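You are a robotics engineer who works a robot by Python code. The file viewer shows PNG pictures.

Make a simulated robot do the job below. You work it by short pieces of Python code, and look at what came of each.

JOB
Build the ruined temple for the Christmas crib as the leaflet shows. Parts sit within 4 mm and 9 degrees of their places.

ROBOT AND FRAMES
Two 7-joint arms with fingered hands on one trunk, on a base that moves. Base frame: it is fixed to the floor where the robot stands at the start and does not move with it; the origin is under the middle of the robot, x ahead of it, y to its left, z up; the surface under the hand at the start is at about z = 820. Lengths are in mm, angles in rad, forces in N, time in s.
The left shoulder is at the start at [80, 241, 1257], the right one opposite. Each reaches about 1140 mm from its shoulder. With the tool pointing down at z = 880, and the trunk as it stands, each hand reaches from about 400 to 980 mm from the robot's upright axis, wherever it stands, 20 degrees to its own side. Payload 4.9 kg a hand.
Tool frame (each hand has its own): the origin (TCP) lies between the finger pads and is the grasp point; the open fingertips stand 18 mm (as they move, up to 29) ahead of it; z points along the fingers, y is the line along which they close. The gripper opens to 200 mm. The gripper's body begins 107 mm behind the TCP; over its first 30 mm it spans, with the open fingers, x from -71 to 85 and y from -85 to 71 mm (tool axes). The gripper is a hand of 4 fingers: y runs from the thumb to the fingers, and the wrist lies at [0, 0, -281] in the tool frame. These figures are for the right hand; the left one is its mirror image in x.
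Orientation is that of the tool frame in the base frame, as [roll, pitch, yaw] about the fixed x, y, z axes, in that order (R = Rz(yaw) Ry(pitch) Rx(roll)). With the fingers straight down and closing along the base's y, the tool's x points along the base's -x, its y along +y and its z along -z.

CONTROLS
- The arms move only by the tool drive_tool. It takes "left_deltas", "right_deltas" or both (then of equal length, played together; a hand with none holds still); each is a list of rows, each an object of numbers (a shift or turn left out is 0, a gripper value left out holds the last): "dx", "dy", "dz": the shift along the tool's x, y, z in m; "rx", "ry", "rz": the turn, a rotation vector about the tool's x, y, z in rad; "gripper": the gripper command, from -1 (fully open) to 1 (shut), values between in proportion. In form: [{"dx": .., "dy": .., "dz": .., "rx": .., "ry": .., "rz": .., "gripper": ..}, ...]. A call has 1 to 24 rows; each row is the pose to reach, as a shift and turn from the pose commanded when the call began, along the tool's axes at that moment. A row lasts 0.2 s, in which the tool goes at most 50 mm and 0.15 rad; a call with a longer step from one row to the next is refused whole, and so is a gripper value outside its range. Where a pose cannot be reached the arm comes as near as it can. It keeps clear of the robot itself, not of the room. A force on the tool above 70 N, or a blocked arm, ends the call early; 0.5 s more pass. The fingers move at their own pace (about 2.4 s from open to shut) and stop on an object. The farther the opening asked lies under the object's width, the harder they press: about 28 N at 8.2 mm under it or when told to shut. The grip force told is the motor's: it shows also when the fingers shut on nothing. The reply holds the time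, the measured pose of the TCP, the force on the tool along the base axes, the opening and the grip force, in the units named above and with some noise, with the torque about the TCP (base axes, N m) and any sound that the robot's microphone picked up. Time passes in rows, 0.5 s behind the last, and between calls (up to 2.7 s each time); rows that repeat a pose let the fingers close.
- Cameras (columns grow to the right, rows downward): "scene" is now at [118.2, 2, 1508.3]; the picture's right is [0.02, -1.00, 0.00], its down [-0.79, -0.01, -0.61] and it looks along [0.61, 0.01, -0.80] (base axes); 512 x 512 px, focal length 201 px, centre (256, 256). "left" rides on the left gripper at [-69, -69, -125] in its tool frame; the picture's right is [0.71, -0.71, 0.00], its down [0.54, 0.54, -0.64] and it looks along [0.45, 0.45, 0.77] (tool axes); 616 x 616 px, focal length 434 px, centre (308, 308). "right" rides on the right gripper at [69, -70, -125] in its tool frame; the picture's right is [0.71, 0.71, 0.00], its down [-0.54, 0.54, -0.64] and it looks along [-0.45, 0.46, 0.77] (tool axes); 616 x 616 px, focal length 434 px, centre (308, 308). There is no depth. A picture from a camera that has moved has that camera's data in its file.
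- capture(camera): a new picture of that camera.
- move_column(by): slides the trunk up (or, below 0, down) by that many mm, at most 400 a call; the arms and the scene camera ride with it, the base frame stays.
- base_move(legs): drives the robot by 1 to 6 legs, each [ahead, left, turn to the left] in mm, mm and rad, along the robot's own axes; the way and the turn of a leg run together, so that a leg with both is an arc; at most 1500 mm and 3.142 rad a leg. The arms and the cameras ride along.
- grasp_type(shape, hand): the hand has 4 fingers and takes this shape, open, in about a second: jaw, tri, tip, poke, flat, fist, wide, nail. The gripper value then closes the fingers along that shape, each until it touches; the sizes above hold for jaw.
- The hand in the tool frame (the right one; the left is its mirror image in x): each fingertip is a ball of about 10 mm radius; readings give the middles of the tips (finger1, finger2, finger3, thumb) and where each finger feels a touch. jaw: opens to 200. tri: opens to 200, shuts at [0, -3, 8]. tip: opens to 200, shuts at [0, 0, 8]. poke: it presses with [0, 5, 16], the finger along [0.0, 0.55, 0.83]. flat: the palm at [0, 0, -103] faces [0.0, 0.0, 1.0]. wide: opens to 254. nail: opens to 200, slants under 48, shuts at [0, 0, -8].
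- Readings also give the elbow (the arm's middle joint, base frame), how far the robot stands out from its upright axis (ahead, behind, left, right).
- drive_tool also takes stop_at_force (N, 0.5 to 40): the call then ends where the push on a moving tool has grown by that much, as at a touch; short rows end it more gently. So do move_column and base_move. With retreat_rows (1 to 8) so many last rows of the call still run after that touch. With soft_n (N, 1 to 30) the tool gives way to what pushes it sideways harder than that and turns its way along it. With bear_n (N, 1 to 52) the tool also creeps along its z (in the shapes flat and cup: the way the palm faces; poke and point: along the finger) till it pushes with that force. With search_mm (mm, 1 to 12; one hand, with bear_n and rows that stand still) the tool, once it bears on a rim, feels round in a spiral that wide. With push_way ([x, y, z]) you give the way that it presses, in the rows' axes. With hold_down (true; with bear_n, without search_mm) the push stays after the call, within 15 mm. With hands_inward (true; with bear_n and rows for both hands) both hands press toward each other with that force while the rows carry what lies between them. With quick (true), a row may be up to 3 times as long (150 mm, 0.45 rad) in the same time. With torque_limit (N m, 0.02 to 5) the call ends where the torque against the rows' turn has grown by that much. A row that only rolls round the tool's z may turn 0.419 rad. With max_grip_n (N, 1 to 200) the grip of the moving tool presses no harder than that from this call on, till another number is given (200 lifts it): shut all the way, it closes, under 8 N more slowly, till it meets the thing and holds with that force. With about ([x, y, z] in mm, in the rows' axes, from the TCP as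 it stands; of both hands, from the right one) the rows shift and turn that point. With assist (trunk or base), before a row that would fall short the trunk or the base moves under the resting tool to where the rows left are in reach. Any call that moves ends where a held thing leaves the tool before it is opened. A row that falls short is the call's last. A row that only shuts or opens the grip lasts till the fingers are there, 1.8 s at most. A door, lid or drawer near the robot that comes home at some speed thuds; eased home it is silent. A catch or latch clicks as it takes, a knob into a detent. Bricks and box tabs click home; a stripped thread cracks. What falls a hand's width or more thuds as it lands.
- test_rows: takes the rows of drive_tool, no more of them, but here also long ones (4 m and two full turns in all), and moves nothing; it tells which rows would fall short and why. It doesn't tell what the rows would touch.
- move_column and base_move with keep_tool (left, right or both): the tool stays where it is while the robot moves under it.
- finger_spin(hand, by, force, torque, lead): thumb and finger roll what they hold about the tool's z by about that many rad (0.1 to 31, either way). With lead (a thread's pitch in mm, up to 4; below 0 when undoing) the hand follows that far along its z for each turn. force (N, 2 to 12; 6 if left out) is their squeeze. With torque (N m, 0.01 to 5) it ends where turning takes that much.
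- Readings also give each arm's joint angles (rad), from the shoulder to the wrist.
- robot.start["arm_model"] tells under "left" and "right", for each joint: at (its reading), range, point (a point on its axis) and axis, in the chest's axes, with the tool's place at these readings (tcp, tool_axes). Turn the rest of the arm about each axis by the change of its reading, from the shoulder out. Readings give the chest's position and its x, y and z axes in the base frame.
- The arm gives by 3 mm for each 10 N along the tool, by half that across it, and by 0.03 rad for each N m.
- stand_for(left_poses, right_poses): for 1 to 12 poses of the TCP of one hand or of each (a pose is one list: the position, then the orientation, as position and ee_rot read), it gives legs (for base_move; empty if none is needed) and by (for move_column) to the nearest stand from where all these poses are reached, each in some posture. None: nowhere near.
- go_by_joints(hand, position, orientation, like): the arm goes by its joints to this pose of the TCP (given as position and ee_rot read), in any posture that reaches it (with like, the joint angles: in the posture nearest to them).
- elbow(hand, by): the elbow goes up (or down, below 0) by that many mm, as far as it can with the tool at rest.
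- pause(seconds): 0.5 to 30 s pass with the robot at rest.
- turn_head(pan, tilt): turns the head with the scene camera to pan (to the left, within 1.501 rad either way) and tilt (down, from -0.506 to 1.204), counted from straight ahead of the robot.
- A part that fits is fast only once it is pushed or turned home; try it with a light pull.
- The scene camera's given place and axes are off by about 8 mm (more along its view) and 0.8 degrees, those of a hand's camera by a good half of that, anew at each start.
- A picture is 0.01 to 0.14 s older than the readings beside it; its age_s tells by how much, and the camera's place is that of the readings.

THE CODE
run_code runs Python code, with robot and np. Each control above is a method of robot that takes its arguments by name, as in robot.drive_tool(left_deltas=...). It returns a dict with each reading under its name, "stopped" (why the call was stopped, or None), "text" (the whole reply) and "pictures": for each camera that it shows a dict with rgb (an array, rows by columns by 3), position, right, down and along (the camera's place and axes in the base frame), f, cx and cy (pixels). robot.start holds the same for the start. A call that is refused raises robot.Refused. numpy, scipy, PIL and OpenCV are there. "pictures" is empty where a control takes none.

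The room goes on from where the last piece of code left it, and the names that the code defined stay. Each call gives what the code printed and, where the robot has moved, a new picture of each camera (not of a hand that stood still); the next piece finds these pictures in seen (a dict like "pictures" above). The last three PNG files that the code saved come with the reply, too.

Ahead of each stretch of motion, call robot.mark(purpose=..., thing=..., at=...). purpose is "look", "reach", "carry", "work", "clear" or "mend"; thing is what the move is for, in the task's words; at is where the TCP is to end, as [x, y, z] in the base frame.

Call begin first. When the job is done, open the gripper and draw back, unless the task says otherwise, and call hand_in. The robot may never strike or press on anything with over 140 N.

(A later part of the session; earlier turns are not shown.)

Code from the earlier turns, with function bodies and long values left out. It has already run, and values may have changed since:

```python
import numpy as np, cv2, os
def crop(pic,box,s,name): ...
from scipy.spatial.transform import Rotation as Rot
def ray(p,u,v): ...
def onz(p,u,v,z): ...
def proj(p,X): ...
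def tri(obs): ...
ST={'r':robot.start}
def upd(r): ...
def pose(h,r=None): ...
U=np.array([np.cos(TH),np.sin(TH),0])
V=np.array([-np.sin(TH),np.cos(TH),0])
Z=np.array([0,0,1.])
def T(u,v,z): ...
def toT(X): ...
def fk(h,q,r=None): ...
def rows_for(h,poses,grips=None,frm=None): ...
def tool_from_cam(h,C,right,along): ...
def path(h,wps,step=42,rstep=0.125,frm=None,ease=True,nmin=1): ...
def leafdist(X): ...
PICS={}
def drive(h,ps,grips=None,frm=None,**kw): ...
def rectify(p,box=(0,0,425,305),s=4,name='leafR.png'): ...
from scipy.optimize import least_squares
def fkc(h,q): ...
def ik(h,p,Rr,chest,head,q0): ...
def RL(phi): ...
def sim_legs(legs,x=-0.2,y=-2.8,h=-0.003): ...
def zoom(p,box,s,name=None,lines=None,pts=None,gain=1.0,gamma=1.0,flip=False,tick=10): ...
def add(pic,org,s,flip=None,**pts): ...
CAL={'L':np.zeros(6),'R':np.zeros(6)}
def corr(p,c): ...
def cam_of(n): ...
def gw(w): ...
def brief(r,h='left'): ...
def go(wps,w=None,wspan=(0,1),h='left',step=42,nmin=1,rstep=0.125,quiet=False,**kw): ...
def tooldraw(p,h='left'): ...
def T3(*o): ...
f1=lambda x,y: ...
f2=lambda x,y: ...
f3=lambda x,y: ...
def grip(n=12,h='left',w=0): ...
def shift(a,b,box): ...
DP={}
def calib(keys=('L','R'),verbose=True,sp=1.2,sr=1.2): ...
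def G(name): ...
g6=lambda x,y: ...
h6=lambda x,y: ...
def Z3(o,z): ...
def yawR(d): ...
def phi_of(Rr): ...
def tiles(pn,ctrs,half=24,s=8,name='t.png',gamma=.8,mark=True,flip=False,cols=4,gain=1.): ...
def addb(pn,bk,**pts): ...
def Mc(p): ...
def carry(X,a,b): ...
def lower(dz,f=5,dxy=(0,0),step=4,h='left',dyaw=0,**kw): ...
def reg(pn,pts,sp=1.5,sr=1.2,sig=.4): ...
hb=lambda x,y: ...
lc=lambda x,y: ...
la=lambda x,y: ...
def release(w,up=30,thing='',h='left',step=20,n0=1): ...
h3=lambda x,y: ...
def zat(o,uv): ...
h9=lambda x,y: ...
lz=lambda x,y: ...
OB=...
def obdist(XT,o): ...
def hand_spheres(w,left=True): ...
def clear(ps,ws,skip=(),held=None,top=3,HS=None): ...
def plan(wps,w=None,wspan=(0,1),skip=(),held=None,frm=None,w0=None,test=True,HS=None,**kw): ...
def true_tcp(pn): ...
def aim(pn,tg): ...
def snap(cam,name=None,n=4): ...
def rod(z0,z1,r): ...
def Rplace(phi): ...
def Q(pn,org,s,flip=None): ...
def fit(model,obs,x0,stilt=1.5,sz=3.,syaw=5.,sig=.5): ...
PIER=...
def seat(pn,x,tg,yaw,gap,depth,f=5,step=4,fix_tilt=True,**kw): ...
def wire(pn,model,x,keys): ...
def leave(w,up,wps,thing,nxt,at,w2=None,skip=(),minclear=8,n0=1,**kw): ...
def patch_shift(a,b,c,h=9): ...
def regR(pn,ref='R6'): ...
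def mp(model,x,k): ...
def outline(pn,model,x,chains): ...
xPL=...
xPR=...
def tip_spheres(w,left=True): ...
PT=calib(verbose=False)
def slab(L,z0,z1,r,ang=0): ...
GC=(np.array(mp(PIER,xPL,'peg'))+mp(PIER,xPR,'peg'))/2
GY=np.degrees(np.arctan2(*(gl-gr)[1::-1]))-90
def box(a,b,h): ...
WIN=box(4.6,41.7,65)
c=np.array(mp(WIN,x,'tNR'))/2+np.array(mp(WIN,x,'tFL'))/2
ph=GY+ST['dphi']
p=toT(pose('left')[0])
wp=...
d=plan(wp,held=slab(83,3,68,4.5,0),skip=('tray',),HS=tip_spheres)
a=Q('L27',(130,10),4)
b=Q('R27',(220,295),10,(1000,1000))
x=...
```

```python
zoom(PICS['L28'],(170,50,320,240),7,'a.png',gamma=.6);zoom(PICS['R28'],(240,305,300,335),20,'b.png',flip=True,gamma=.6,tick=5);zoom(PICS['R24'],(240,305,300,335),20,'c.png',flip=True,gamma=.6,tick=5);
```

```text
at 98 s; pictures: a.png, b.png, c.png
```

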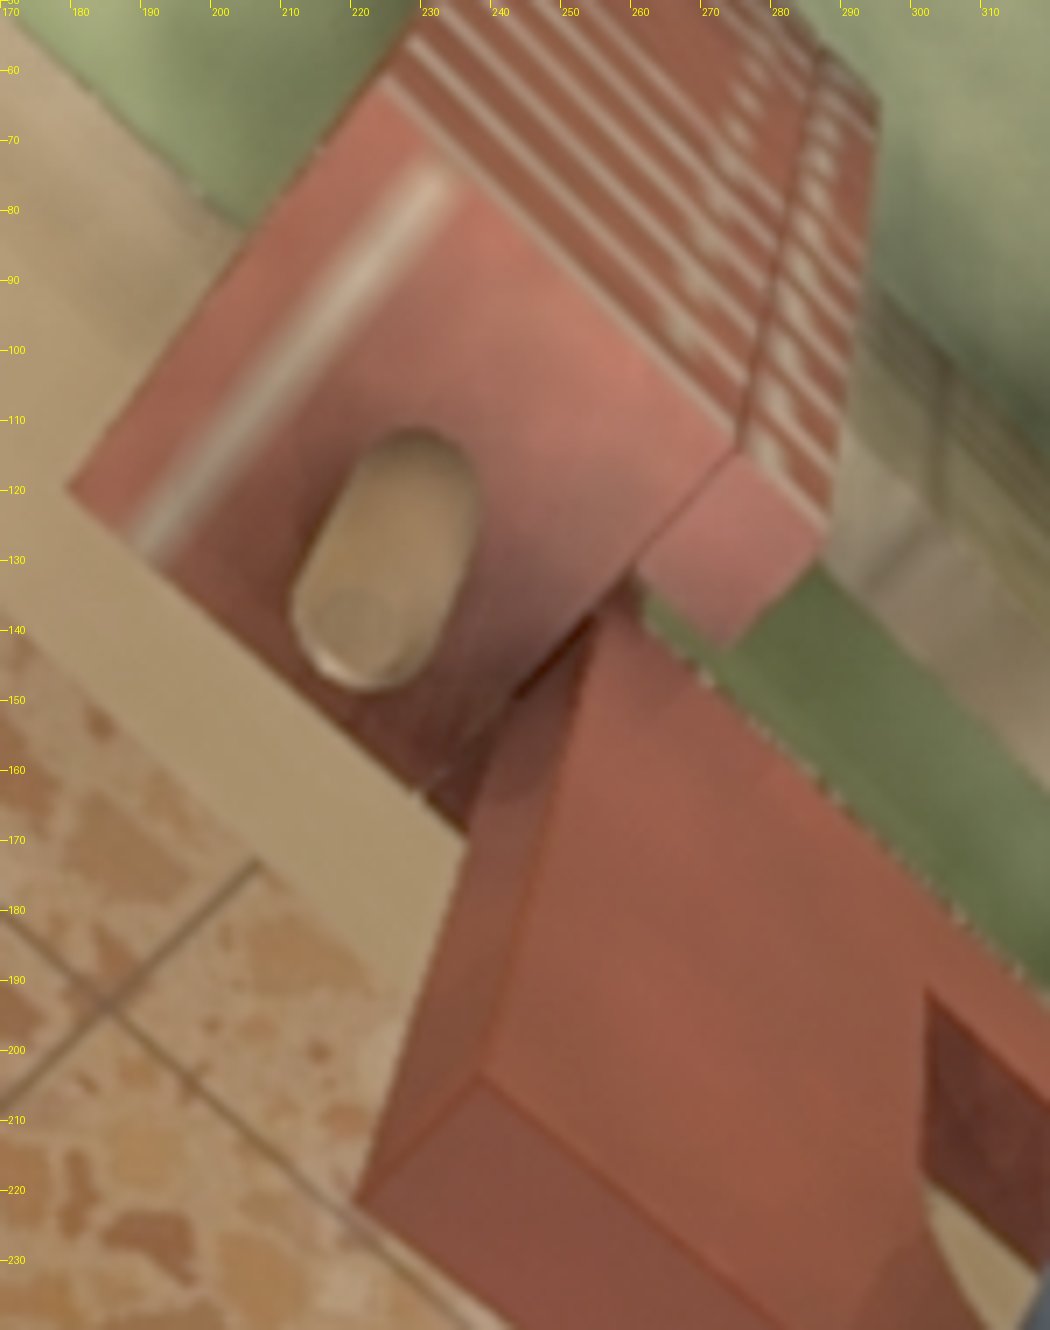

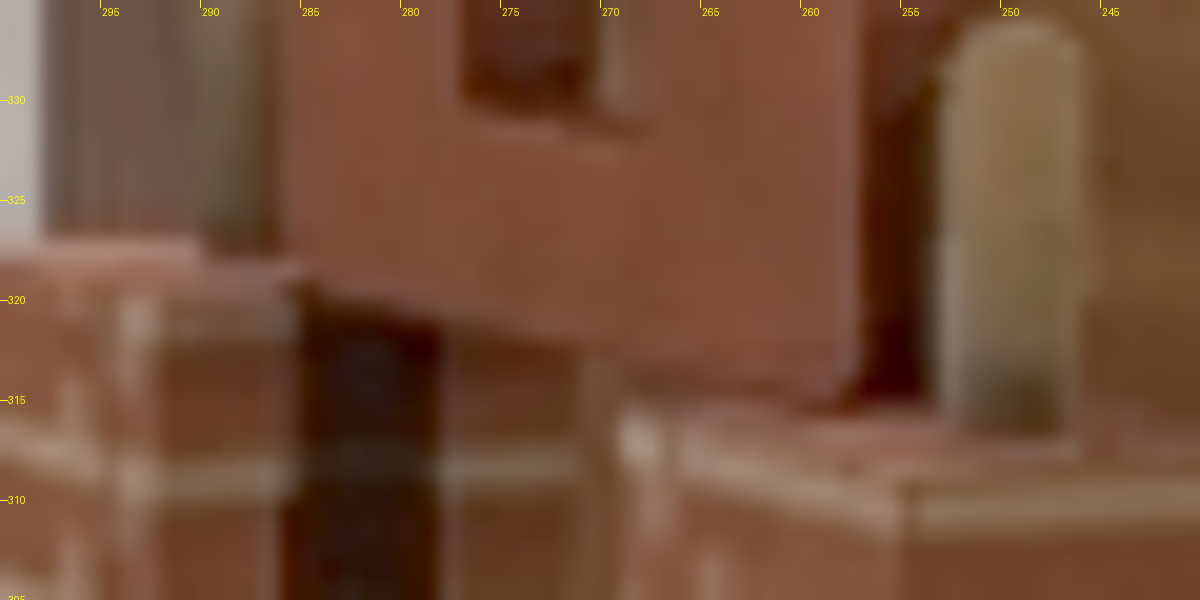

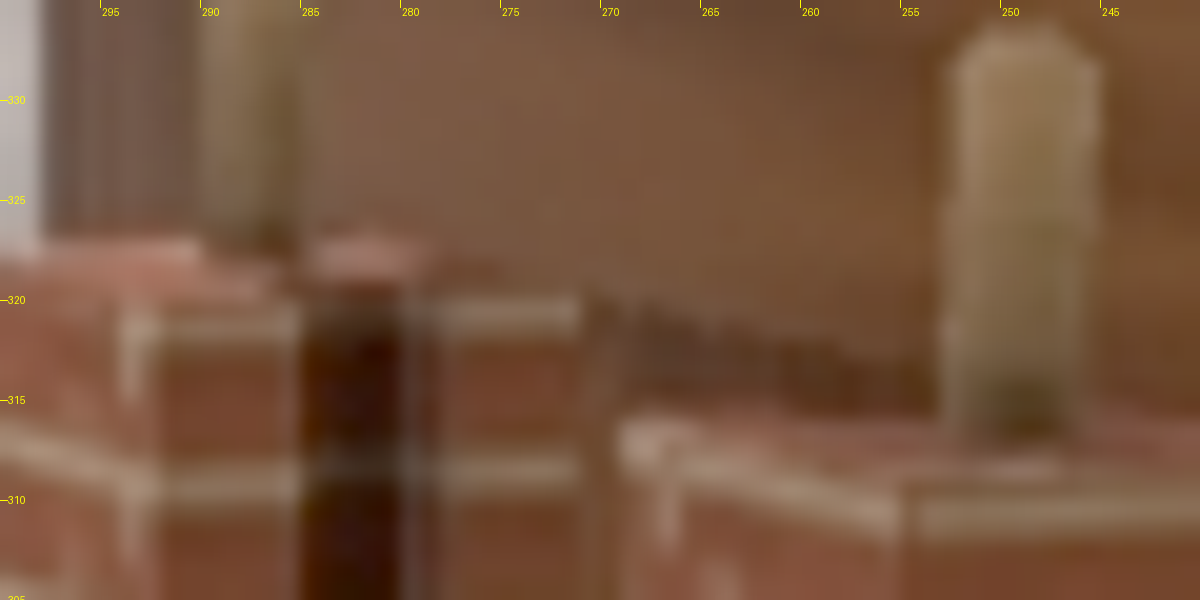

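```python
a=Q('L28',(170,50),7);b=Q('R28',(240,305),20,(1200,600))
PIER['gL']=(11,5.7,122);PIER['gR']=(11,-5.7,122)
reg('L28',{mp(PIER,xPR,'tNL'):a(383,85)[1:],mp(PIER,xPR,'tNR'):a(64,487)[1:],mp(PIER,xPR,'tLo'):a(830,535)[1:],mp(PIER,xPR,'tLi'):a(725,652)[1:],mp(PIER,xPR,'peg'):a(350,632)[1:],mp(PIER,xPR,'bLo'):a(882,103)[1:],'cL':(493.5,66)})
x=fit(WIN,[('bNR',a(600,612)),('tNR',a(482,1072)),('tFR',a(354,1200)),('tNL',('L28',395.7,334.5)),('tFL',('L28',377.5,346)),('bNL',b(280,262)),('bNR',b(858,395))],(831,-543,967.5,5))
def inpier(X,xp): return yawR(-xp[3]).apply(np.array(X)-xp[:3])
print('groove corner',inpier(Z3(a(637,565),966.9),xPR),'rail tip',inpier(Z3(a(725,652),966.9),xPR))
for k in('bNR','bFR'): print(k,inpier(mp(WIN,x,k),xPR))
for k in('bNL','bFL'): print(k,inpier(mp(WIN,x,k),xPL))
```

```text
L28 dpos [-0.47 -1.72  1.91] drot [-3.35  0.92  3.39] res [-1.1  0.2  0.6 -0.1 -1.2  0.2 -1.  -0.7  1.7 -1.  -0.4  0.9  1.7  1.3]
fit [ 833.48 -543.03  970.33    4.49   -0.9    -0.49] +- [0.23 0.24 0.28 0.16 0.22 0.18] res [ 0.7  0.5 -0.5  0.4  0.7 -0.1 -1.  -0.7  0.1 -1.  -0.4  1.8  0.1  1.6]
groove corner [ 12.39   5.89 122.04] rail tip [ 20.08   5.75 122.04]
bNR [ 12.54   3.01 125.08]
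bFR [ 12.54  -6.19 125.23]
bNL [ 13.27  -2.86 125.99]
bFL [ 13.23   6.33 126.14]
at 98 s; pictures: none, as the robot has not moved
```

```python
PIER['gL']=(12.3,5.7,122);PIER['gR']=(12.3,-5.7,122)
def nudge(du,dv,depth,f=3.5,up=1.0,dyaw=0,step=4,tilt=(0,0),foot=0):
    """shift the part's foot (foot mm under the TCP) sideways just off the rim, then down"""
    p,Rr=pose('left');dR=Rot.from_rotvec(np.radians(-tilt[1]*U+tilt[0]*V));R2=yawR(dyaw)*dR*Rr;q=p+T(du,dv,0)+dR.apply(Z*foot)-Z*foot
    n=int(np.ceil(depth/step));ps=[(q+Z*up,R2),(q-Z*.5,R2)]+[(q-Z*depth*i/n,R2) for i in range(1,n+1)]
    r=drive('left',ps,stop_at_force=f);brief(r);print('sank',p[2]-pose('left')[0][2]);return r
robot.mark(purpose='mend',thing='window wall',at=T(831,-543,964).tolist())
r=nudge(-1.55,0.25,76,tilt=(.3,0),foot=68)
snap('left','L29');snap('right','R29');print(regR('R29'))
zoom(PICS['R29'],(210,195,340,345),7,'b.png',flip=True,gamma=.7);
```

```text
STOPPED: stopped in row 21 (left hand): the force on the tool changed by as much as was asked; the commanded pose now lies on the row's line, as far along as the tool got
t=102.5 left T=[ 830.88 -543.27  964.3 ] phi=49.52 tilt=[0.52 0.39] w=6.6 gf=11.7 F=[0.29 0.22 0.4 ] Tq=[ 0.01 -0.01 -0.01]
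    left_fingertips: [[-116.2, 0.5, 7.1], [0.0, 12.1, 8.2], [124.0, 0.0, 4.4], [0.6, -11.3, 7.2]]
    left_touch: [-, [-0.2, 4.7, 8.4], -, [-0.1, -4.7, 6.8]]
    left_joint angles: [0.229, 1.543, -1.539, 1.187, 1.518, -1.585, 1.075]
    stopped in row 21 (left hand): the force on the tool changed by as much as was asked; the commanded pose now lies on the row's line, as far along as the tool got
sank 71.79999999999995
('side shift', array([0.04, 0.43], dtype=float32), array([0.28, 0.16], dtype=float32), 7)
at 102 s; pictures: scene, left, b.png
```

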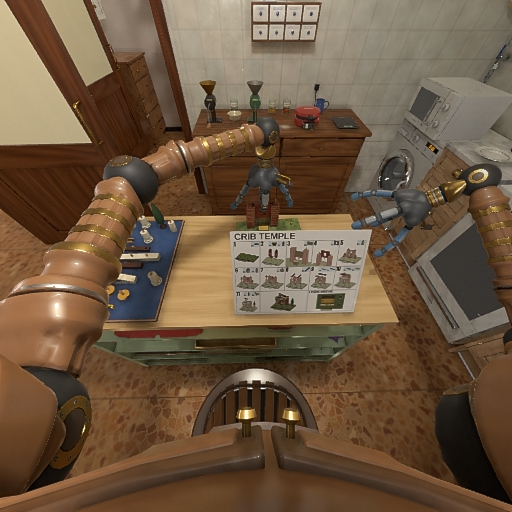

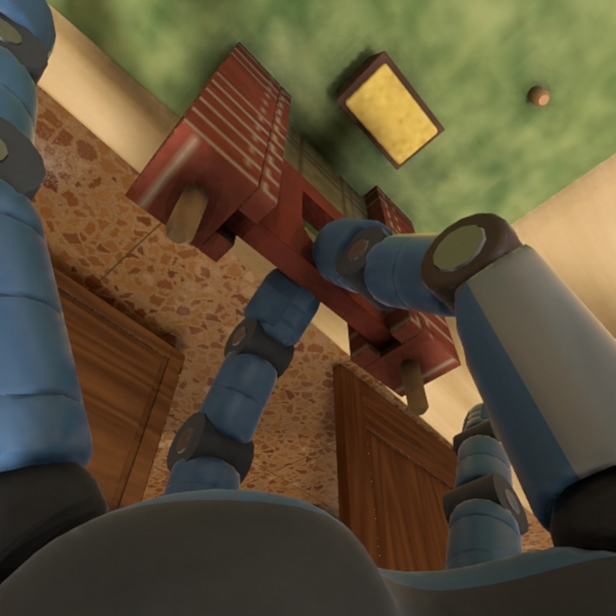

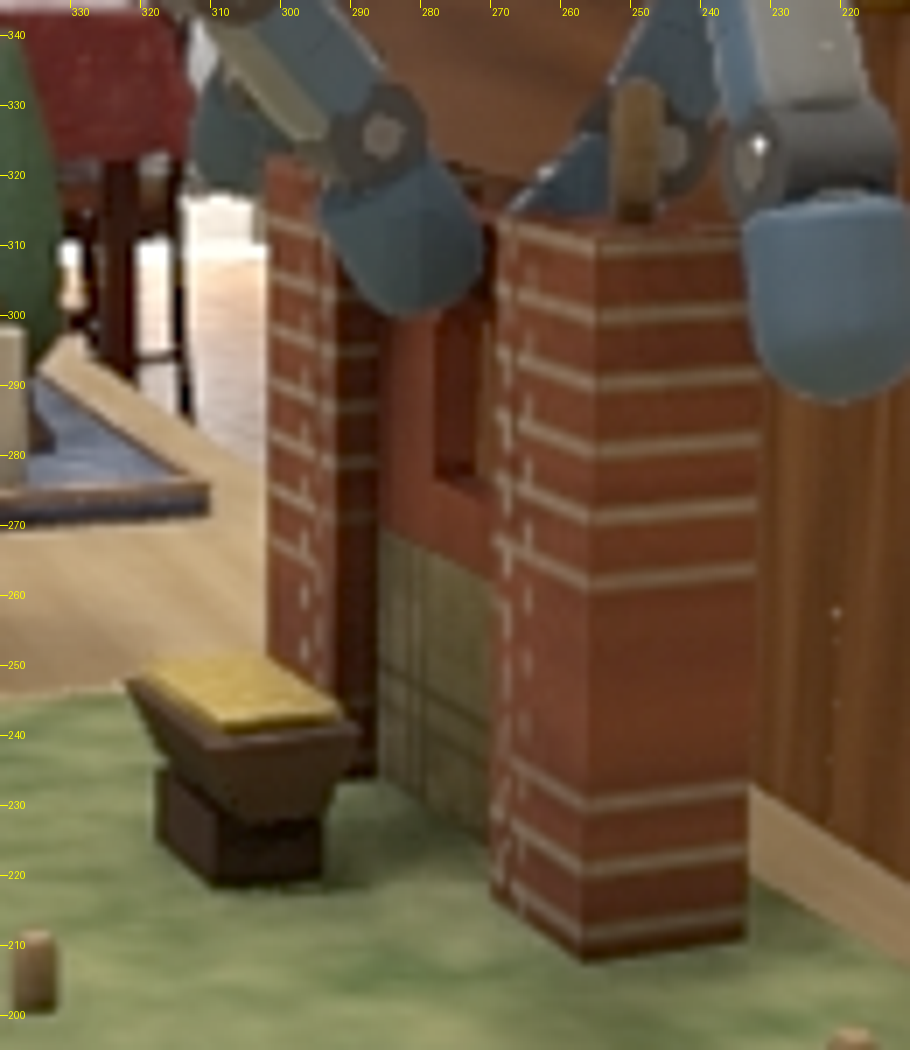

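```python
p,Rr=pose('left');robot.mark(purpose='clear',thing='window wall',at=(p+Z*85).tolist())
r=drive('left',[(p,Rr)]+path('left',[(p+Z*85,Rr)],step=30)[0],[gw(40)]+[None]*30);brief(r)
robot.mark(purpose='reach',thing='column base',at=T(759.5,-30,878).tolist())
r=upd(robot.grasp_type(shape='jaw',hand='left'));ST['wleft']=200
wp=[(T(800,-400,1060),RL(28)),(T(755,-90,1035),RL(-20)),(T(759,-33,985),RL(-27)),(T(759.5,-30,935),RL(-27))]
d=plan(wp,w=52,wspan=(.05,.7));assert d>8
r=go(wp,w=52,wspan=(.05,.7));snap('left','L30');snap('right','R30');print(regR('R30'))
zoom(PICS['L30'],(260,130,380,270),6,'a.png',gamma=.9);zoom(PICS['R30'],(210,195,340,345),5,'b.png',flip=True,gamma=.7);
```

```text
t=105.7 left T=[ 830.7  -542.26 1048.8 ] phi=49.52 tilt=[0.52 0.39] w=40.6 gf=0.0 F=[-0.95 -0.31  0.9 ] Tq=[ 0.03 -0.   -0.02]
    left_fingertips: [[-143.8, 0.7, -10.9], [0.5, 29.2, 7.9], [143.8, -0.3, -11.1], [0.5, -29.8, 8.1]]
    left_joint angles: [0.227, 1.642, -1.478, 1.176, 1.587, -1.679, 1.072]
clearance [('colB', (25.3, 15)), ('tree', (37.1, 15)), ('colA', (40.5, 15))] rows 16
t=111.0 left T=[757.81 -27.73 934.7 ] phi=-26.69 tilt=[-0.19  0.03] w=52.0 gf=0.0 F=[-0.03 -0.73 -0.4 ] Tq=[ 0.02 -0.04  0.01]
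    left_fingertips: [[-35.9, 0.2, 8.3], [-0.6, 35.6, 7.9], [34.8, 0.7, 8.4], [0.5, -36.0, 8.4]]
    left_joint angles: [1.117, 1.466, -1.527, 1.524, 1.463, -1.609, -0.81]
('side shift', array([-0.35, -0.27], dtype=float32), array([0.31, 0.1 ], dtype=float32), 7)
at 111 s; pictures: scene, left, a.png, b.png
```

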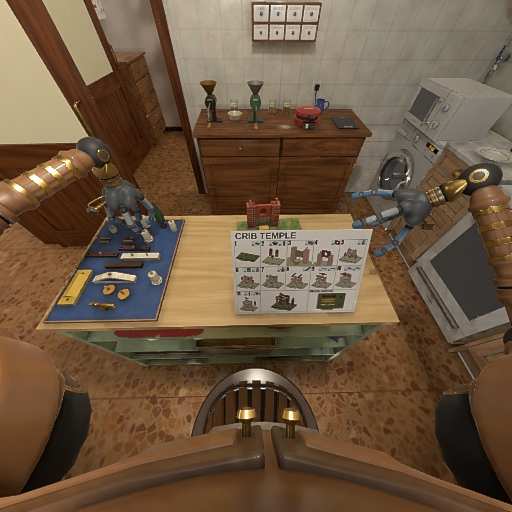

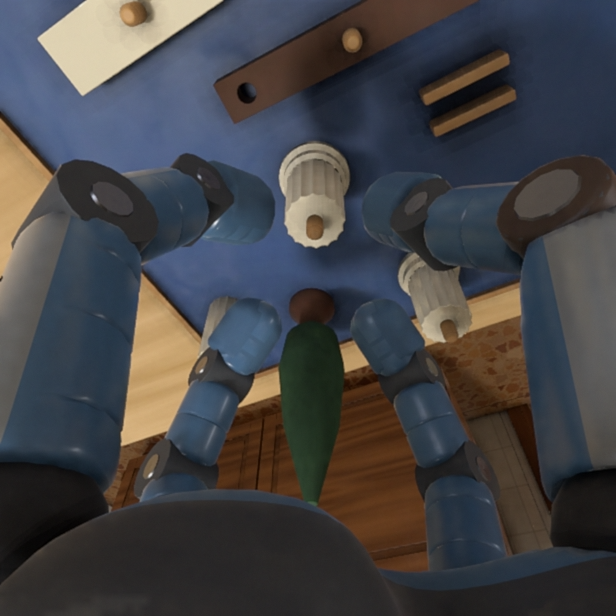

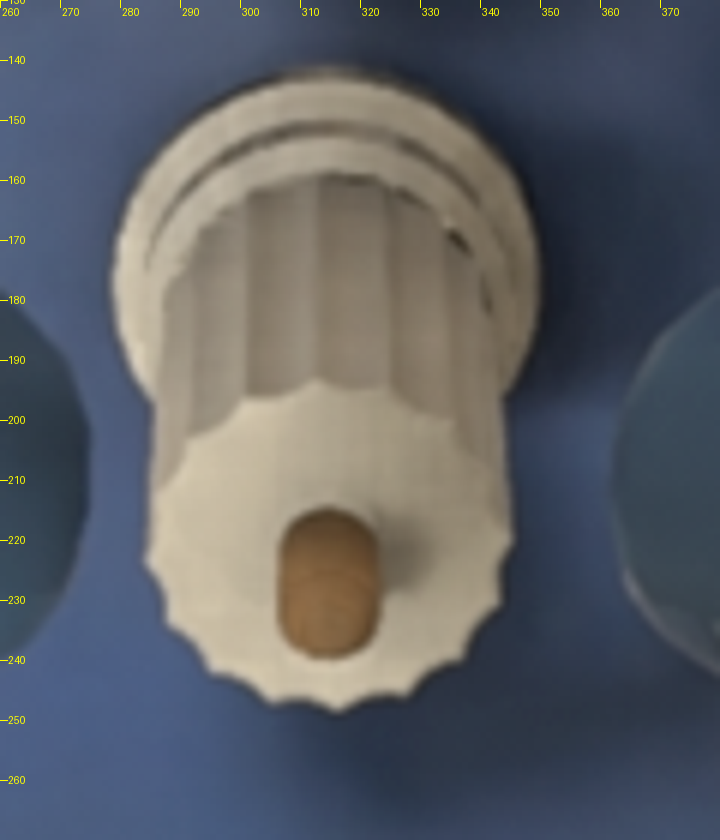

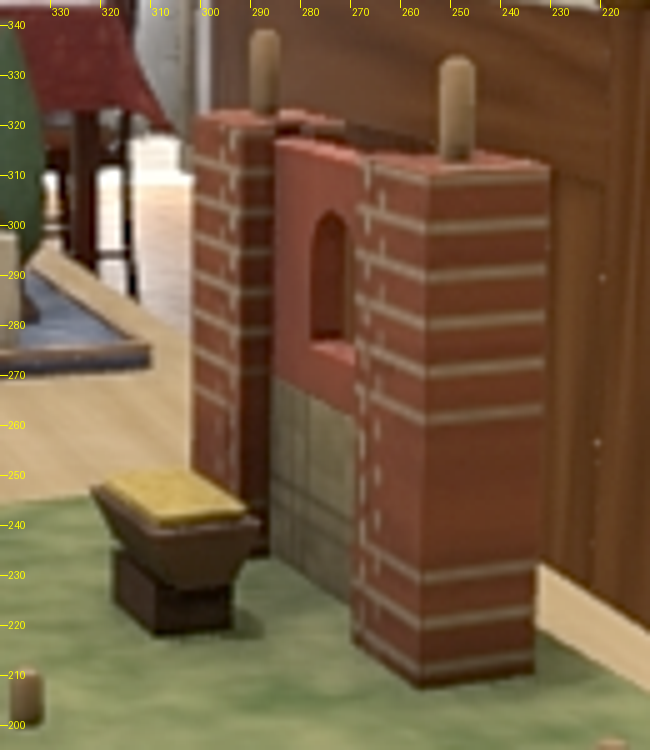

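```python
def fitr(obs,x0,stilt=1.5,sz=3.,sig=.5,free=None,model=None,syaw=5,quiet=False):
    """obs: (key,(pic,u,v)); key = model point name, xyz tuple, or 'name' of a circle in model given as (r,z); free: {name:(index,sigma)}"""
    C={o[0]:G(o[0]) for _,o in obs};th=np.linspace(0,2*np.pi,91);free=free or [];model=dict(model or {})
    def W(x,m): return Rot.from_rotvec(np.radians([-x[5],x[4],0])).apply(yawR(x[3]).apply(m))+x[:3]
    def f(x):
        M={k:list(v) for k,v in model.items()}
        for (k,i,s_),d in zip(free,x[6:]): M[k][i]+=d
        res=[]
        for k,o in obs:
            m=M[k] if isinstance(k,str) else k;c=C[o[0]];uv=np.array(o[1:])
            if len(m)==3: res+=list((proj(c,T(*W(x,m)))-uv)/sig)
            else:
                r_,z=m[:2];Xs=W(x,np.c_[r_*np.cos(th),r_*np.sin(th),np.full(91,z)]);q=proj(c,Xs@np.array([U,V,Z]))
                if len(m)==4:   # (r,z0,z1,'side'): outline of a cylinder
                    A=T(*W(x,(0,0,z)));B=T(*W(x,(0,0,m[2])));oo,d=ray(c,*uv);n=np.cross(B-A,d);n/=np.linalg.norm(n);dist=(A-oo)@n
                    res.append((abs(dist)-r_)*c['f']/np.linalg.norm((A+B)/2-oo)/sig);continue
                e=q[1:]-q[:-1];t=np.clip(((uv-q[:-1])*e).sum(1)/(e*e).sum(1),0,1);dd=uv-q[:-1]-t[:,None]*e;i=np.argmin((dd*dd).sum(1))
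                res.append(np.linalg.norm(dd[i])*np.sign(e[i,0]*dd[i,1]-e[i,1]*dd[i,0])/sig)
        return np.r_[res,(x[2]-x0[2])/sz,(x[3]-x0[3])/syaw,x[4]/stilt,x[5]/stilt,[d/s_ for (k,i,s_),d in zip(free,x[6:])]]
    s=least_squares(f,np.r_[x0,0,0,np.zeros(len(free))]);sd=np.sqrt(np.diag(np.linalg.inv(s.jac.T@s.jac)))
    if not quiet: print('fit',s.x[:6],'+-',sd[:6],'res',(s.fun[:len(s.fun)-4-len(free)]*sig).round(1))
    for (k,i,s_),d in zip(free,s.x[6:]): print('  ',k,i,round(model[k][i]+d,2))
    return s.x[:6]
def rings(pn,model,x,keys):
    th=np.linspace(0,2*np.pi,50);R_=Rot.from_rotvec(np.radians([-x[5],x[4],0]))
    return [proj(G(pn),(R_.apply(np.c_[model[k][0]*np.cos(th),model[k][0]*np.sin(th),np.full(50,model[k][1])])+x[:3])@np.array([U,V,Z])).tolist() for k in keys]
reg('L30',dict(aNR=(37.5,39),aFR=(82,95.5),b1R=(247,92.5)))
reg('L25',dict(wNR=(257,146.6),wFR=(241,162.6),wbNR=(269.2,104.6),b1L=(394.8,129),stT=(341.2,339),aFL=(437,31)))
COL=dict(foot=(18.7,0),footT=(18.7,5),top=(14,54),peg=(0,0,66),pegb=(3.8,54),shaft=(13.7,14,54,0))
a=Q('L30',(260,130),6);hb=Q('R6',(320,265),8,(1440,720))
obs=[('foot',a(330,66)),('footT',a(112,285)),('footT',a(541,280)),('footT',a(328,80)),('top',a(144,560)),('top',a(515,540)),('top',a(337,713)),('top',a(317,380)),('top',a(242,400)),('top',a(464,658)),('top',a(210,673)),('pegb',a(330,507)),('peg',a(328,615)),
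 ('peg',hb(979,360)),('top',hb(934,400)),('top',hb(1032,400)),('foot',hb(985,588)),('footT',hb(920,565)),('footT',hb(1048,565)),('peg',('L2',339,279))]
x=fitr(obs,(759.5,-30,828.3,0),stilt=.05,sz=.3,model=COL,free=[('foot',0,2),('footT',0,2),('footT',1,2),('top',0,2),('top',1,3),('peg',2,3),('pegb',1,3)])
print(true_tcp('L30'))
```

```text
L30 dpos [ 0.34 -0.41  0.17] drot [-0.18 -0.48  0.85] res [-0.2 -0.8  0.5  0.3 -0.3  0.6]
L25 dpos [ 1.16  0.03 -2.26] drot [-1.79  2.17 -0.56] res [-1.5 -0.7  0.6  0.2  2.1  0.9  0.2  0.1  0.2  0.5 -1.  -0.6]
fit [760.53 -29.6  828.35  -0.32  -0.    -0.  ] +- [0.23 0.14 0.29 4.77 0.05 0.05] res [ 0.  -0.   0.2 -0.1  0.1  0.1  0.2 -0.  -0.1 -0.1 -0.1 -0.   0.3  0.3 -0.3 -0.7 -0.1  0.3 -0.3  0.   0.2  0.2 -0. ]
   foot 0 19.15
   footT 0 19.81
   footT 1 5.38
   top 0 14.44
   top 1 54.79
   peg 2 64.67
   pegb 1 54.44
[759.17 -28.22 935.31]
at 111 s; pictures: none, as the robot has not moved
```

```python
COL=dict(foot=(19.4,0),footT=(19.7,5.4),top=(14.4,54.7),peg=(0,0,65.3),pegb=(3.8,54.6),shaft=(14.1,14,54,0))
def take(pn,c,zt,phi,n=12,mc=3,step=22):
    wp=[(aim(pn,(c[0],c[1],zt)),RL(phi))];assert plan(wp,step=step)>mc
    go(wp,step=step,quiet=True);r=grip(n);ST['Rg']=pose('left')[1];return r
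r=take('L30',x,879,-27)
OB.pop('colB');p=toT(pose('left')[0])
wp=[(T(p[0],p[1],930),Rplace(-27)),(T(745,-70,990),Rplace(-24)),(T(715,-250,1005),Rplace(-10)),(T(716,-440,985),Rplace(3)),(T(721.5,-494,950),Rplace(5)),(T(721.5,-495.5,918),Rplace(5))]
d=plan(wp,held=rod(-15,50,20),skip=('tray',));assert d>5
robot.mark(purpose='carry',thing='column base',at=T(721.5,-496.6,895).tolist())
r=go(wp);snap('left','L31');snap('right','R31');print(regR('R31'))
zoom(PICS['L31'],(100,0,540,360),3,'a.png',gamma=.8,tick=20);zoom(PICS['R31'],(325,220,395,305),10,'b.png',flip=True,gamma=.8);
```

```text
clearance [('colA', (6.3, 3)), ('colB', (8.7, 1)), ('beam1', (18.1, 3))] rows 4
t=114.0 left T=[759.54 -30.11 878.9 ] phi=-27.20 tilt=[-0.41 -0.04] w=22.2 gf=11.8 F=[0.32 0.31 0.2 ] Tq=[-0.05  0.02 -0.01]
    left_mean force: [-0.21, -0.09, 0.11]
    left_fingertips: [[-19.7, -0.2, 8.1], [0.1, 22.7, 8.0], [23.5, 0.1, 6.6], [-0.4, -18.4, 7.8]]
    left_touch: [[-12.1, 0.6, 7.7], [0.8, 16.5, 7.8], [14.5, -0.5, 8.2], [0.5, -11.9, 8.2]]
    left_joint angles: [1.112, 1.407, -1.583, 1.503, 1.41, -1.548, -0.827]
clearance [('base', (18.0, 15)), ('colA', (28.2, 0)), ('beam1', (31.5, 0))] rows 16
t=118.4 left T=[ 720.96 -495.3   917.2 ] phi=5.11 tilt=[-0.03 -0.27] w=21.5 gf=8.6 F=[0.54 0.66 0.5 ] Tq=[0.   0.   0.02]
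    left_fingertips: [[-19.7, -0.2, 8.1], [0.5, 23.1, 8.0], [22.3, 0.4, 7.4], [-0.4, -18.4, 7.8]]
    left_touch: [[-11.5, 0.9, 7.4], [-0.1, 15.8, 7.9], [15.0, 0.1, 8.2], [0.3, -12.3, 7.2]]
    left_joint angles: [0.464, 1.438, -1.557, 1.653, 1.436, -1.588, 0.529]
('side shift', array([-0.07,  0.26], dtype=float32), array([0.31, 0.15], dtype=float32), 7)
at 118 s; pictures: scene, left, a.png, b.png
```

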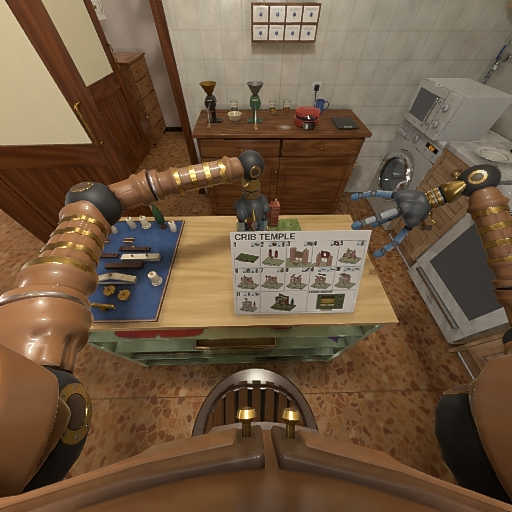

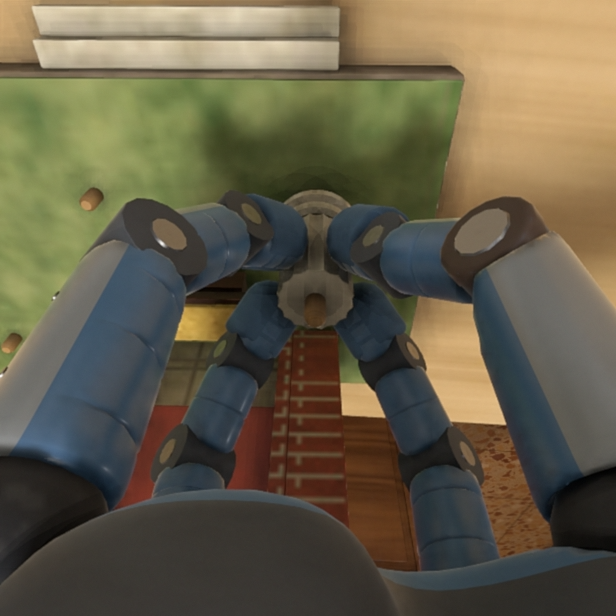

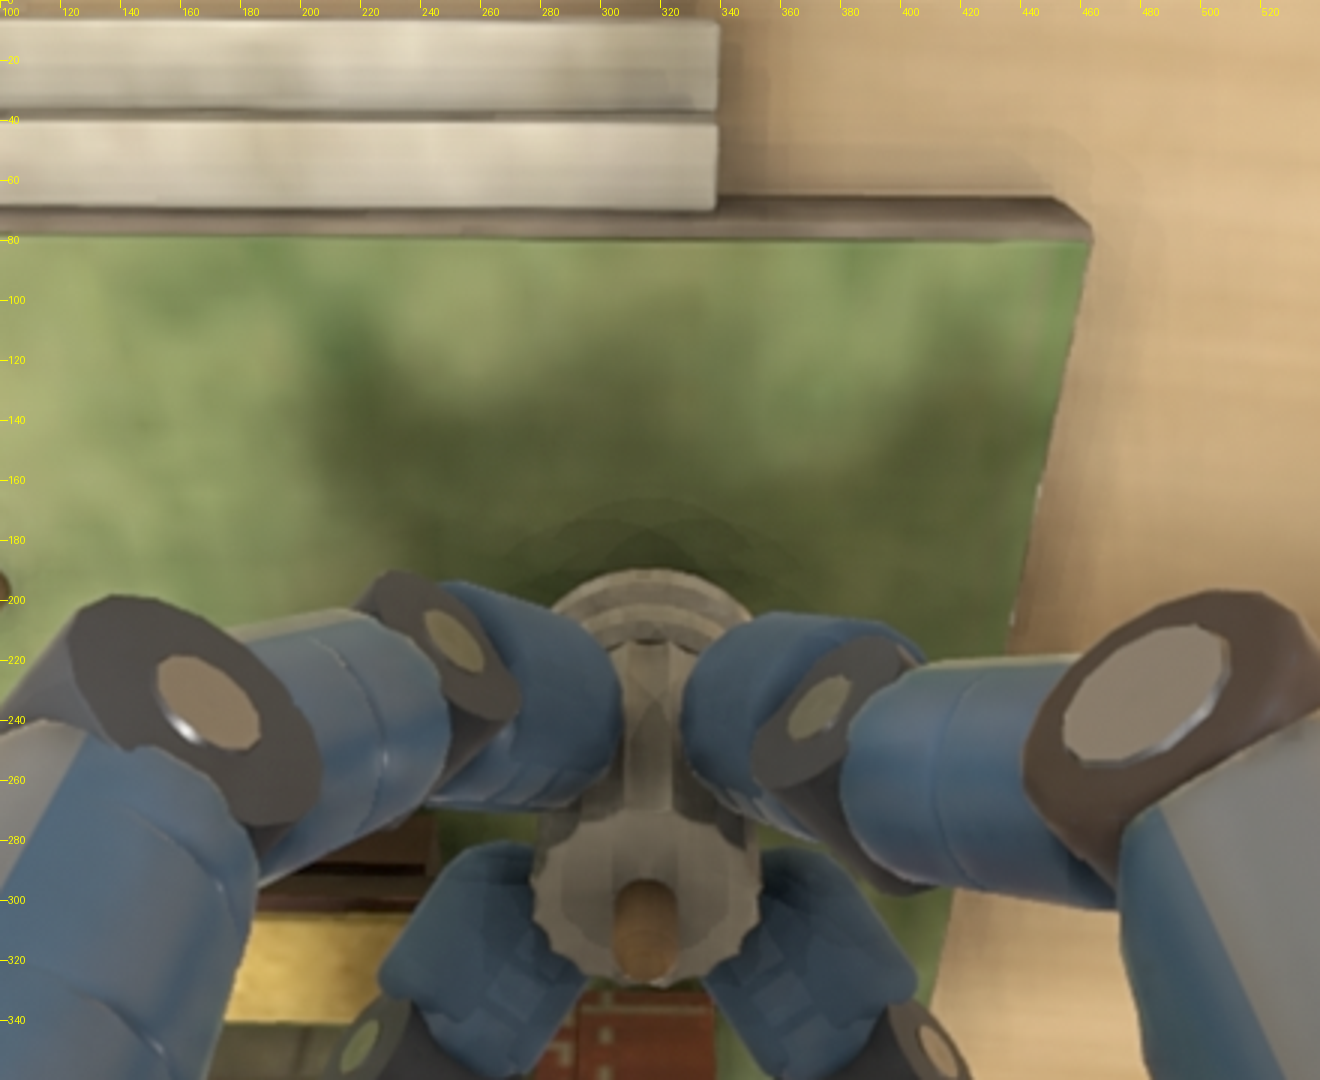

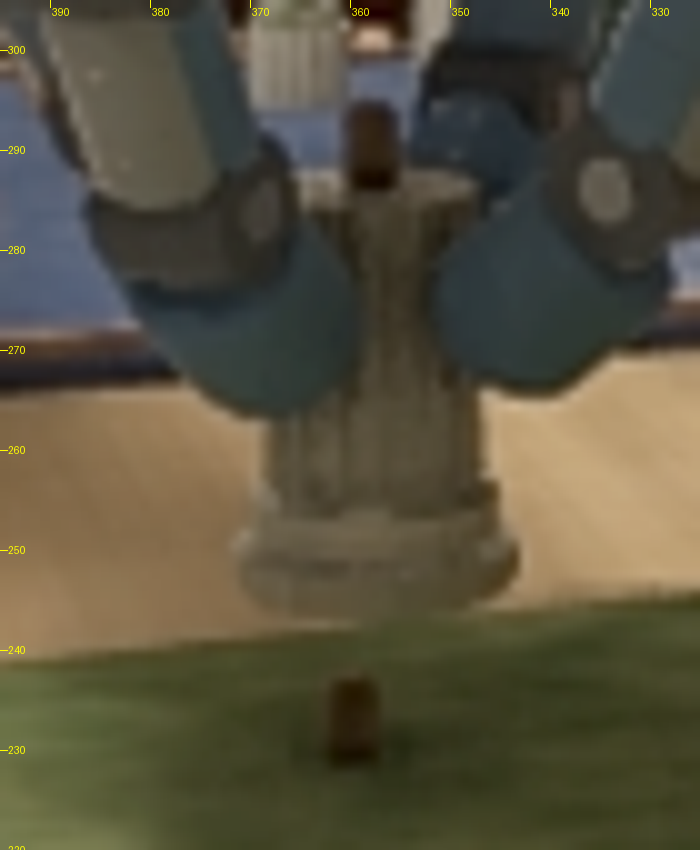

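```python
def fitj(pn,marks,obs,x0,model,stilt=1.5,sz=3.,syaw=5,sig=.5,sp=1.5,sr=1.5):
    th=np.linspace(0,2*np.pi,91);CT=np.array([U,V,Z])
    def W(x,m): return Rot.from_rotvec(np.radians([-x[5],x[4],0])).apply(yawR(x[3]).apply(m))+x[:3]
    C0={o[0]:G(o[0]) for _,o in obs};mk=[(PT[k] if isinstance(k,str) else np.array(k),np.array(o[-2:])) for k,o in marks]
    def f(x):
        C=dict(C0);C[pn]=corr(PICS[pn],CAL['L']+x[6:]);res=[]
        for k,o in obs:
            m=model[k] if isinstance(k,str) else k;c=C[o[0]];uv=np.array(o[1:])
            if len(m)==3: res+=list((proj(c,W(x,m)@CT)-uv)/sig)
            elif len(m)==4:
                A=W(x,(0,0,m[1]))@CT;B=W(x,(0,0,m[2]))@CT;oo,d=ray(c,*uv);n=np.cross(B-A,d);n/=np.linalg.norm(n)
                res.append((abs((A-oo)@n)-m[0])*c['f']/np.linalg.norm((A+B)/2-oo)/sig)
            else:
                q=proj(c,W(x,np.c_[m[0]*np.cos(th),m[0]*np.sin(th),np.full(91,m[1])])@CT)
                e=q[1:]-q[:-1];t=np.clip(((uv-q[:-1])*e).sum(1)/(e*e).sum(1),0,1);dd=uv-q[:-1]-t[:,None]*e;i=np.argmin((dd*dd).sum(1))
                res.append(np.linalg.norm(dd[i])*np.sign(e[i,0]*dd[i,1]-e[i,1]*dd[i,0])/sig)
        rm=[(proj(C[pn],X@CT)-uv)/.7 for X,uv in mk];f.n=len(res)
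        return np.r_[res,np.ravel(rm),(x[2]-x0[2])/sz,(x[3]-x0[3])/syaw,x[4]/stilt,x[5]/stilt,x[6:]/([sp]*3+[sr]*3)]
    s=least_squares(f,np.r_[x0,np.zeros(8)]);sd=np.sqrt(np.diag(np.linalg.inv(s.jac.T@s.jac)));DP[pn]=s.x[6:]
    print('fit',s.x[:6],'+-',sd[:6],'\n res',(s.fun[:f.n]*sig).round(1),'marks',(s.fun[f.n:-10]*.7).round(1),'dp',s.x[6:].round(1));return s.x[:6]
a=Q('L31',(100,0),3);b=Q('R31',(325,220),10,(700,850))
x=fitj('L31',[('s3',a(716,210)),('s4',a(718,124)),('s6',a(720,22)),('FL',a(1091,241))],
 [('foot',a(650,568)),('foot',a(570,594)),('foot',a(730,594)),('top',a(530,878)),('top',a(762,890)),('top',a(650,987)),('top',a(630,805)),('pegb',a(648,879)),('peg',a(646,958)),
  ('footT',b(233,548)),('footT',b(521,550)),('foot',b(380,618)),('peg',b(372,102)),('shaft',b(264,460)),('shaft',b(484,450))],(722,-496,866,0),COL)
print(PT['cL'],proj(G('R31'),T(*PT['cL'])),b(353,682))
```

```text
fit [ 725.92 -495.37  868.72    1.04   -0.73   -0.84] +- [0.22 0.34 0.39 4.73 0.26 0.3 ] 
 res [-0.3 -0.3 -0.2  0.2 -0.4 -1.  -0.1 -0.6 -0.4  0.1  0.4  0.2 -0.2  0.  -0.3  1.1 -0.1] marks [ 1.5 -0.6 -0.5  1.  -0.8  0.1 -0.4  0.1] dp [-0.4  0.6 -0.6 -0.4 -0.2 -0.3]
[ 721.48 -496.6   856.06] [359.54 237.72] ('R31', 359.7, 236.8)
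at 118 s; pictures: none, as the robot has not moved
```

```python
x[0]-=0.3
r=seat('L31',x,PT['cL'],None,x[2]-858.5,18,f=4.5)
snap('right','R32');snap('left','L32');print(regR('R32'))
xc=np.r_[PT['cL'][:2],844.4,0,0,0]
zoom(PICS['R32'],(325,210,395,290),8,'b.png',flip=True,gamma=.8,lines=rings('R32',COL,xc,['foot']));
```

```text
shift [-3.52 -0.51  0.04] z start 917.2
STOPPED: stopped in row 8 (left hand): the force on the tool changed by as much as was asked; the commanded pose now lies on the row's line, as far along as the tool got
t=120.7 left T=[ 717.67 -495.66  895.3 ] phi=4.88 tilt=[-0.62 -0.97] w=21.5 gf=10.5 F=[0.   0.63 0.4 ] Tq=[ 0.02 -0.02 -0.01]
    left_fingertips: [[-19.1, 0.3, 8.1], [0.5, 23.1, 8.0], [22.7, -0.5, 8.3], [-0.4, -18.4, 7.8]]
    left_touch: [[-12.0, 1.2, 8.4], [0.6, 16.0, 8.4], [15.0, 0.2, 7.5], [-0.2, -12.2, 8.2]]
    left_joint angles: [0.468, 1.4, -1.573, 1.646, 1.414, -1.569, 0.52]
    stopped in row 8 (left hand): the force on the tool changed by as much as was asked; the commanded pose now lies on the row's line, as far along as the tool got
sank 21.90000000000009 foot z ~ 846.8186314940536
('side shift', array([-0.01,  0.35], dtype=float32), array([0.28, 0.14], dtype=float32), 7)
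at 121 s; pictures: scene, left, b.png
```

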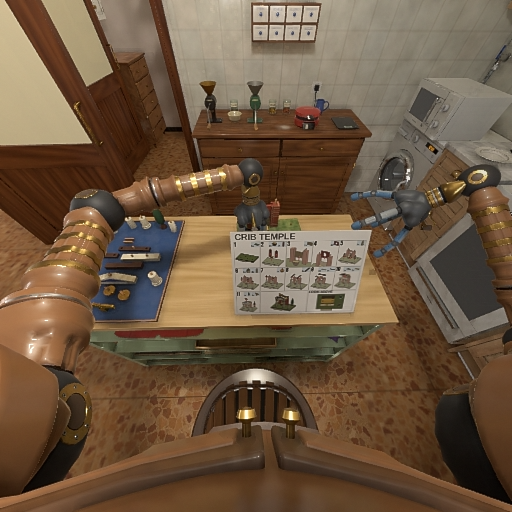

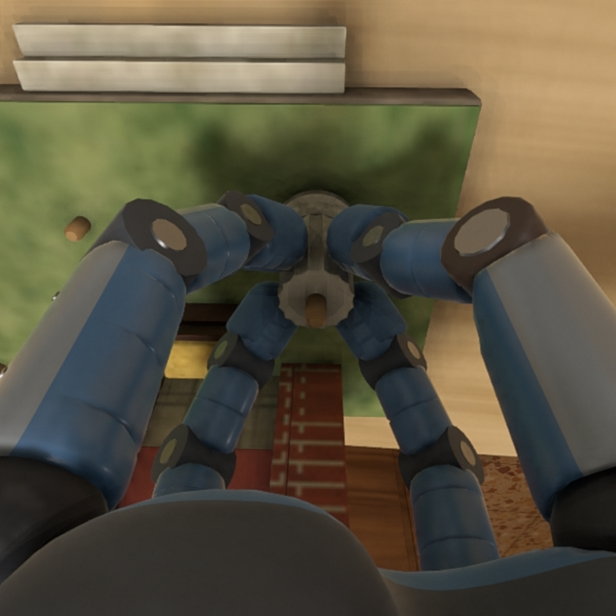

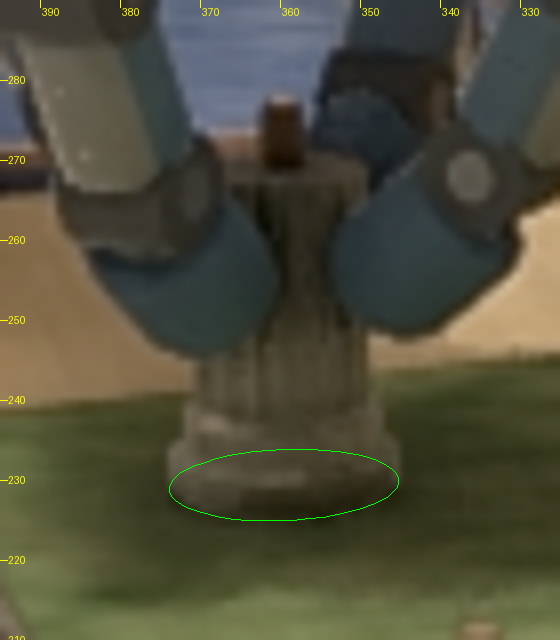

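```python
OB['CL']=(721.5,-496.6,15,15,0,844,910,1)
OB['colA']=(850.5,9,15,15,0,828,895,1)
r=leave(52,45,[(T(722,-400,985),RL(4)),(T(750,-130,1020),RL(0)),(T(835,0,1010),RL(-4)),(T(851,9,975),RL(-4)),(T(851,9,935),RL(-4))],'column base','second column base',(851,9,879),minclear=4)
snap('left','L33');snap('right','R33');print(regR('R33'))
zoom(PICS['L33'],(260,130,380,270),5,'a.png',gamma=.9);zoom(PICS['R33'],(325,210,395,290),8,'b.png',flip=True,gamma=.8,pts=[proj(G('R33'),T(*mp(COL,xc,'peg'))),proj(G('R33'),T(718.2,-515.7,844.4))]);
```

```text
clearance [('CL', (7.0, 0)), ('tree', (23.6, 13)), ('colA', (25.1, 16))] rows 17
t=127.2 left T=[851.49   7.6  932.9 ] phi=-4.06 tilt=[-0.07 -0.18] w=50.8 gf=0.0 F=[-0.82  0.38  0.7 ] Tq=[-0.02 -0.   -0.02]
    left_fingertips: [[-36.0, -0.4, 7.7], [0.1, 35.8, 7.6], [35.9, 0.1, 8.5], [-0.2, -35.2, 9.1]]
    left_joint angles: [0.916, 1.473, -1.497, 1.089, 1.454, -1.587, -0.648]
('side shift', array([-0.27, -0.19], dtype=float32), array([0.29, 0.09], dtype=float32), 7)
at 127 s; pictures: scene, left, a.png, b.png
```

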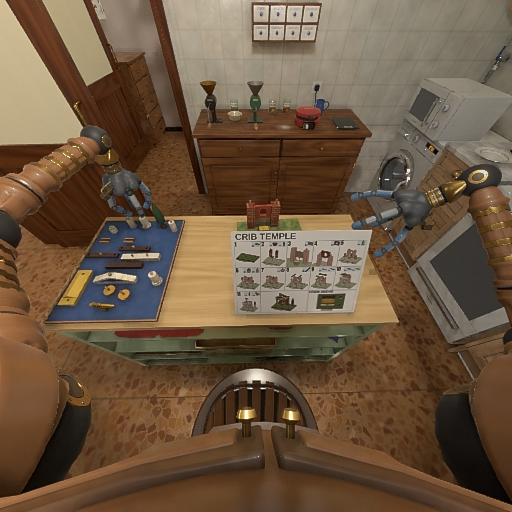

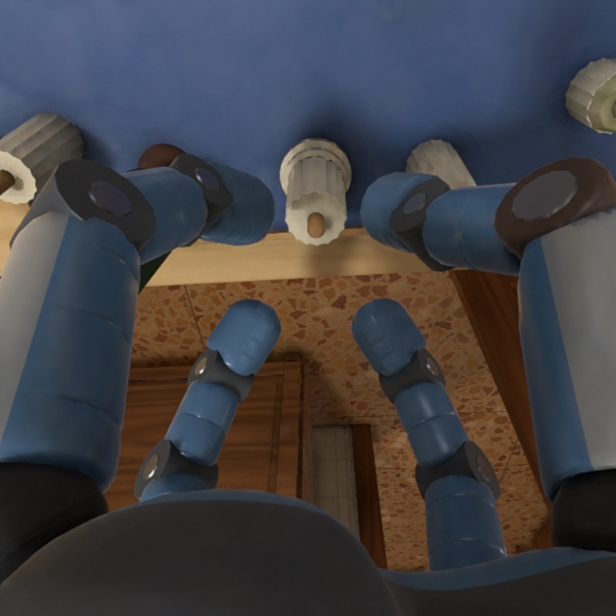

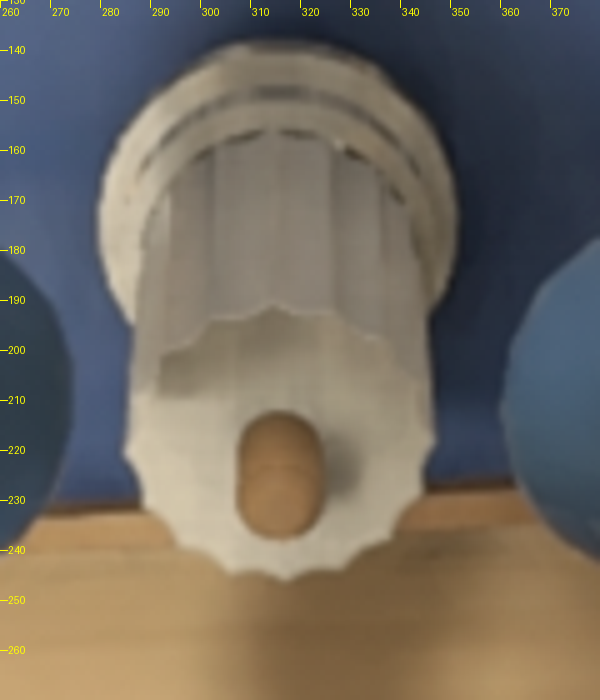

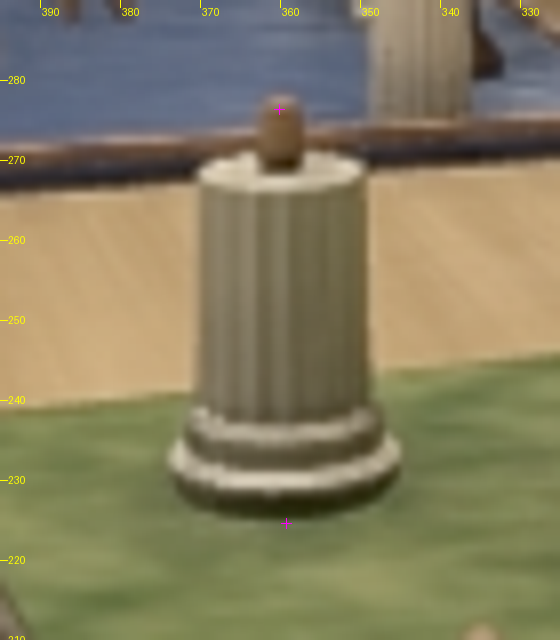

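```python
a=Q('L33',(260,130),5)
x=fitr([('footT',a(98,220)),('footT',a(459,218)),('footT',a(278,50)),('top',a(123,452)),('top',a(437,440)),('top',a(285,581)),('top',a(273,303)),('top',a(180,546)),('top',a(390,540)),('pegb',a(280,409))],(851,9,828.3,0),stilt=.05,sz=1.2,model=COL)
def ahead(c,phi,d=1.5): return np.array(c[:2])+d*np.array([np.cos(np.radians(phi)),np.sin(np.radians(phi))])
r=take('L33',ahead(x,-4),x[2]+51,-4)
OB.pop('colA');p=toT(pose('left')[0])
wp=[(T(p[0],p[1],940),Rplace(-4)),(T(810,-10,1010),Rplace(-3)),(T(735,-200,1020),Rplace(0)),(T(715,-480,1005),Rplace(4)),(T(727,-595,975),Rplace(5)),(T(729.2,-605.9,920),Rplace(5))]
d=plan(wp,held=rod(-15,50,20),skip=('tray',));assert d>5
robot.mark(purpose='carry',thing='second column base',at=T(730.2,-605.9,895).tolist())
r=go(wp);snap('left','L34');snap('right','R34');print(regR('R34'))
zoom(PICS['L34'],(60,0,600,340),2.6,'a.png',gamma=.8,tick=20);zoom(PICS['R34'],(300,192,370,287),9,'b.png',flip=True,gamma=.8);
```

```text
fit [851.42   8.06 827.72   0.06   0.    -0.  ] +- [0.36 0.12 0.69 4.83 0.05 0.05] res [ 0.2  0.2 -0.1  0.3  0.1 -0.1 -0.5 -0.5 -0.1  0.1]
clearance [('colA', (8.1, 3)), ('drum2', (9.5, 3)), ('tree', (16.1, 3))] rows 4
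t=130.2 left T=[851.87   8.42 881.1 ] phi=-4.06 tilt=[-0.07 -0.18] w=20.4 gf=11.8 F=[-0.54  0.29 -0.5 ] Tq=[-0.    0.02 -0.01]
    left_mean force: [-0.05, -0.1, 0.11]
    left_fingertips: [[-22.9, -0.9, 9.2], [0.1, 23.9, 8.2], [21.4, 0.9, 8.8], [-0.7, -19.2, 7.6]]
    left_touch: [[-14.7, 0.6, 8.8], [-0.2, 16.1, 8.0], [12.8, 0.8, 8.2], [1.7, -12.7, 8.5]]
    left_joint angles: [0.908, 1.407, -1.513, 1.063, 1.403, -1.538, -0.661]
clearance [('drum2', (14.1, 0)), ('base', (20.0, 20)), ('tree', (22.2, 4))] rows 21
t=135.6 left T=[ 732.65 -606.09  916.9 ] phi=5.17 tilt=[-0.01 -0.07] w=19.0 gf=11.3 F=[ 0.38 -0.13 -0.2 ] Tq=[-0.   -0.01  0.02]
    left_fingertips: [[-21.7, 1.2, 7.8], [0.1, 22.9, 9.2], [20.1, 0.0, 7.8], [-0.1, -17.8, 7.7]]
    left_touch: [[-15.2, 1.5, 7.7], [0.4, 16.5, 9.0], [13.4, 1.5, 8.0], [0.6, -11.2, 9.3]]
    left_joint angles: [0.22, 1.45, -1.545, 1.443, 1.445, -1.576, 0.567]
('side shift', array([-0.  ,  0.21], dtype=float32), array([0.31, 0.21], dtype=float32), 6)
at 136 s; pictures: scene, left, a.png, b.png
```

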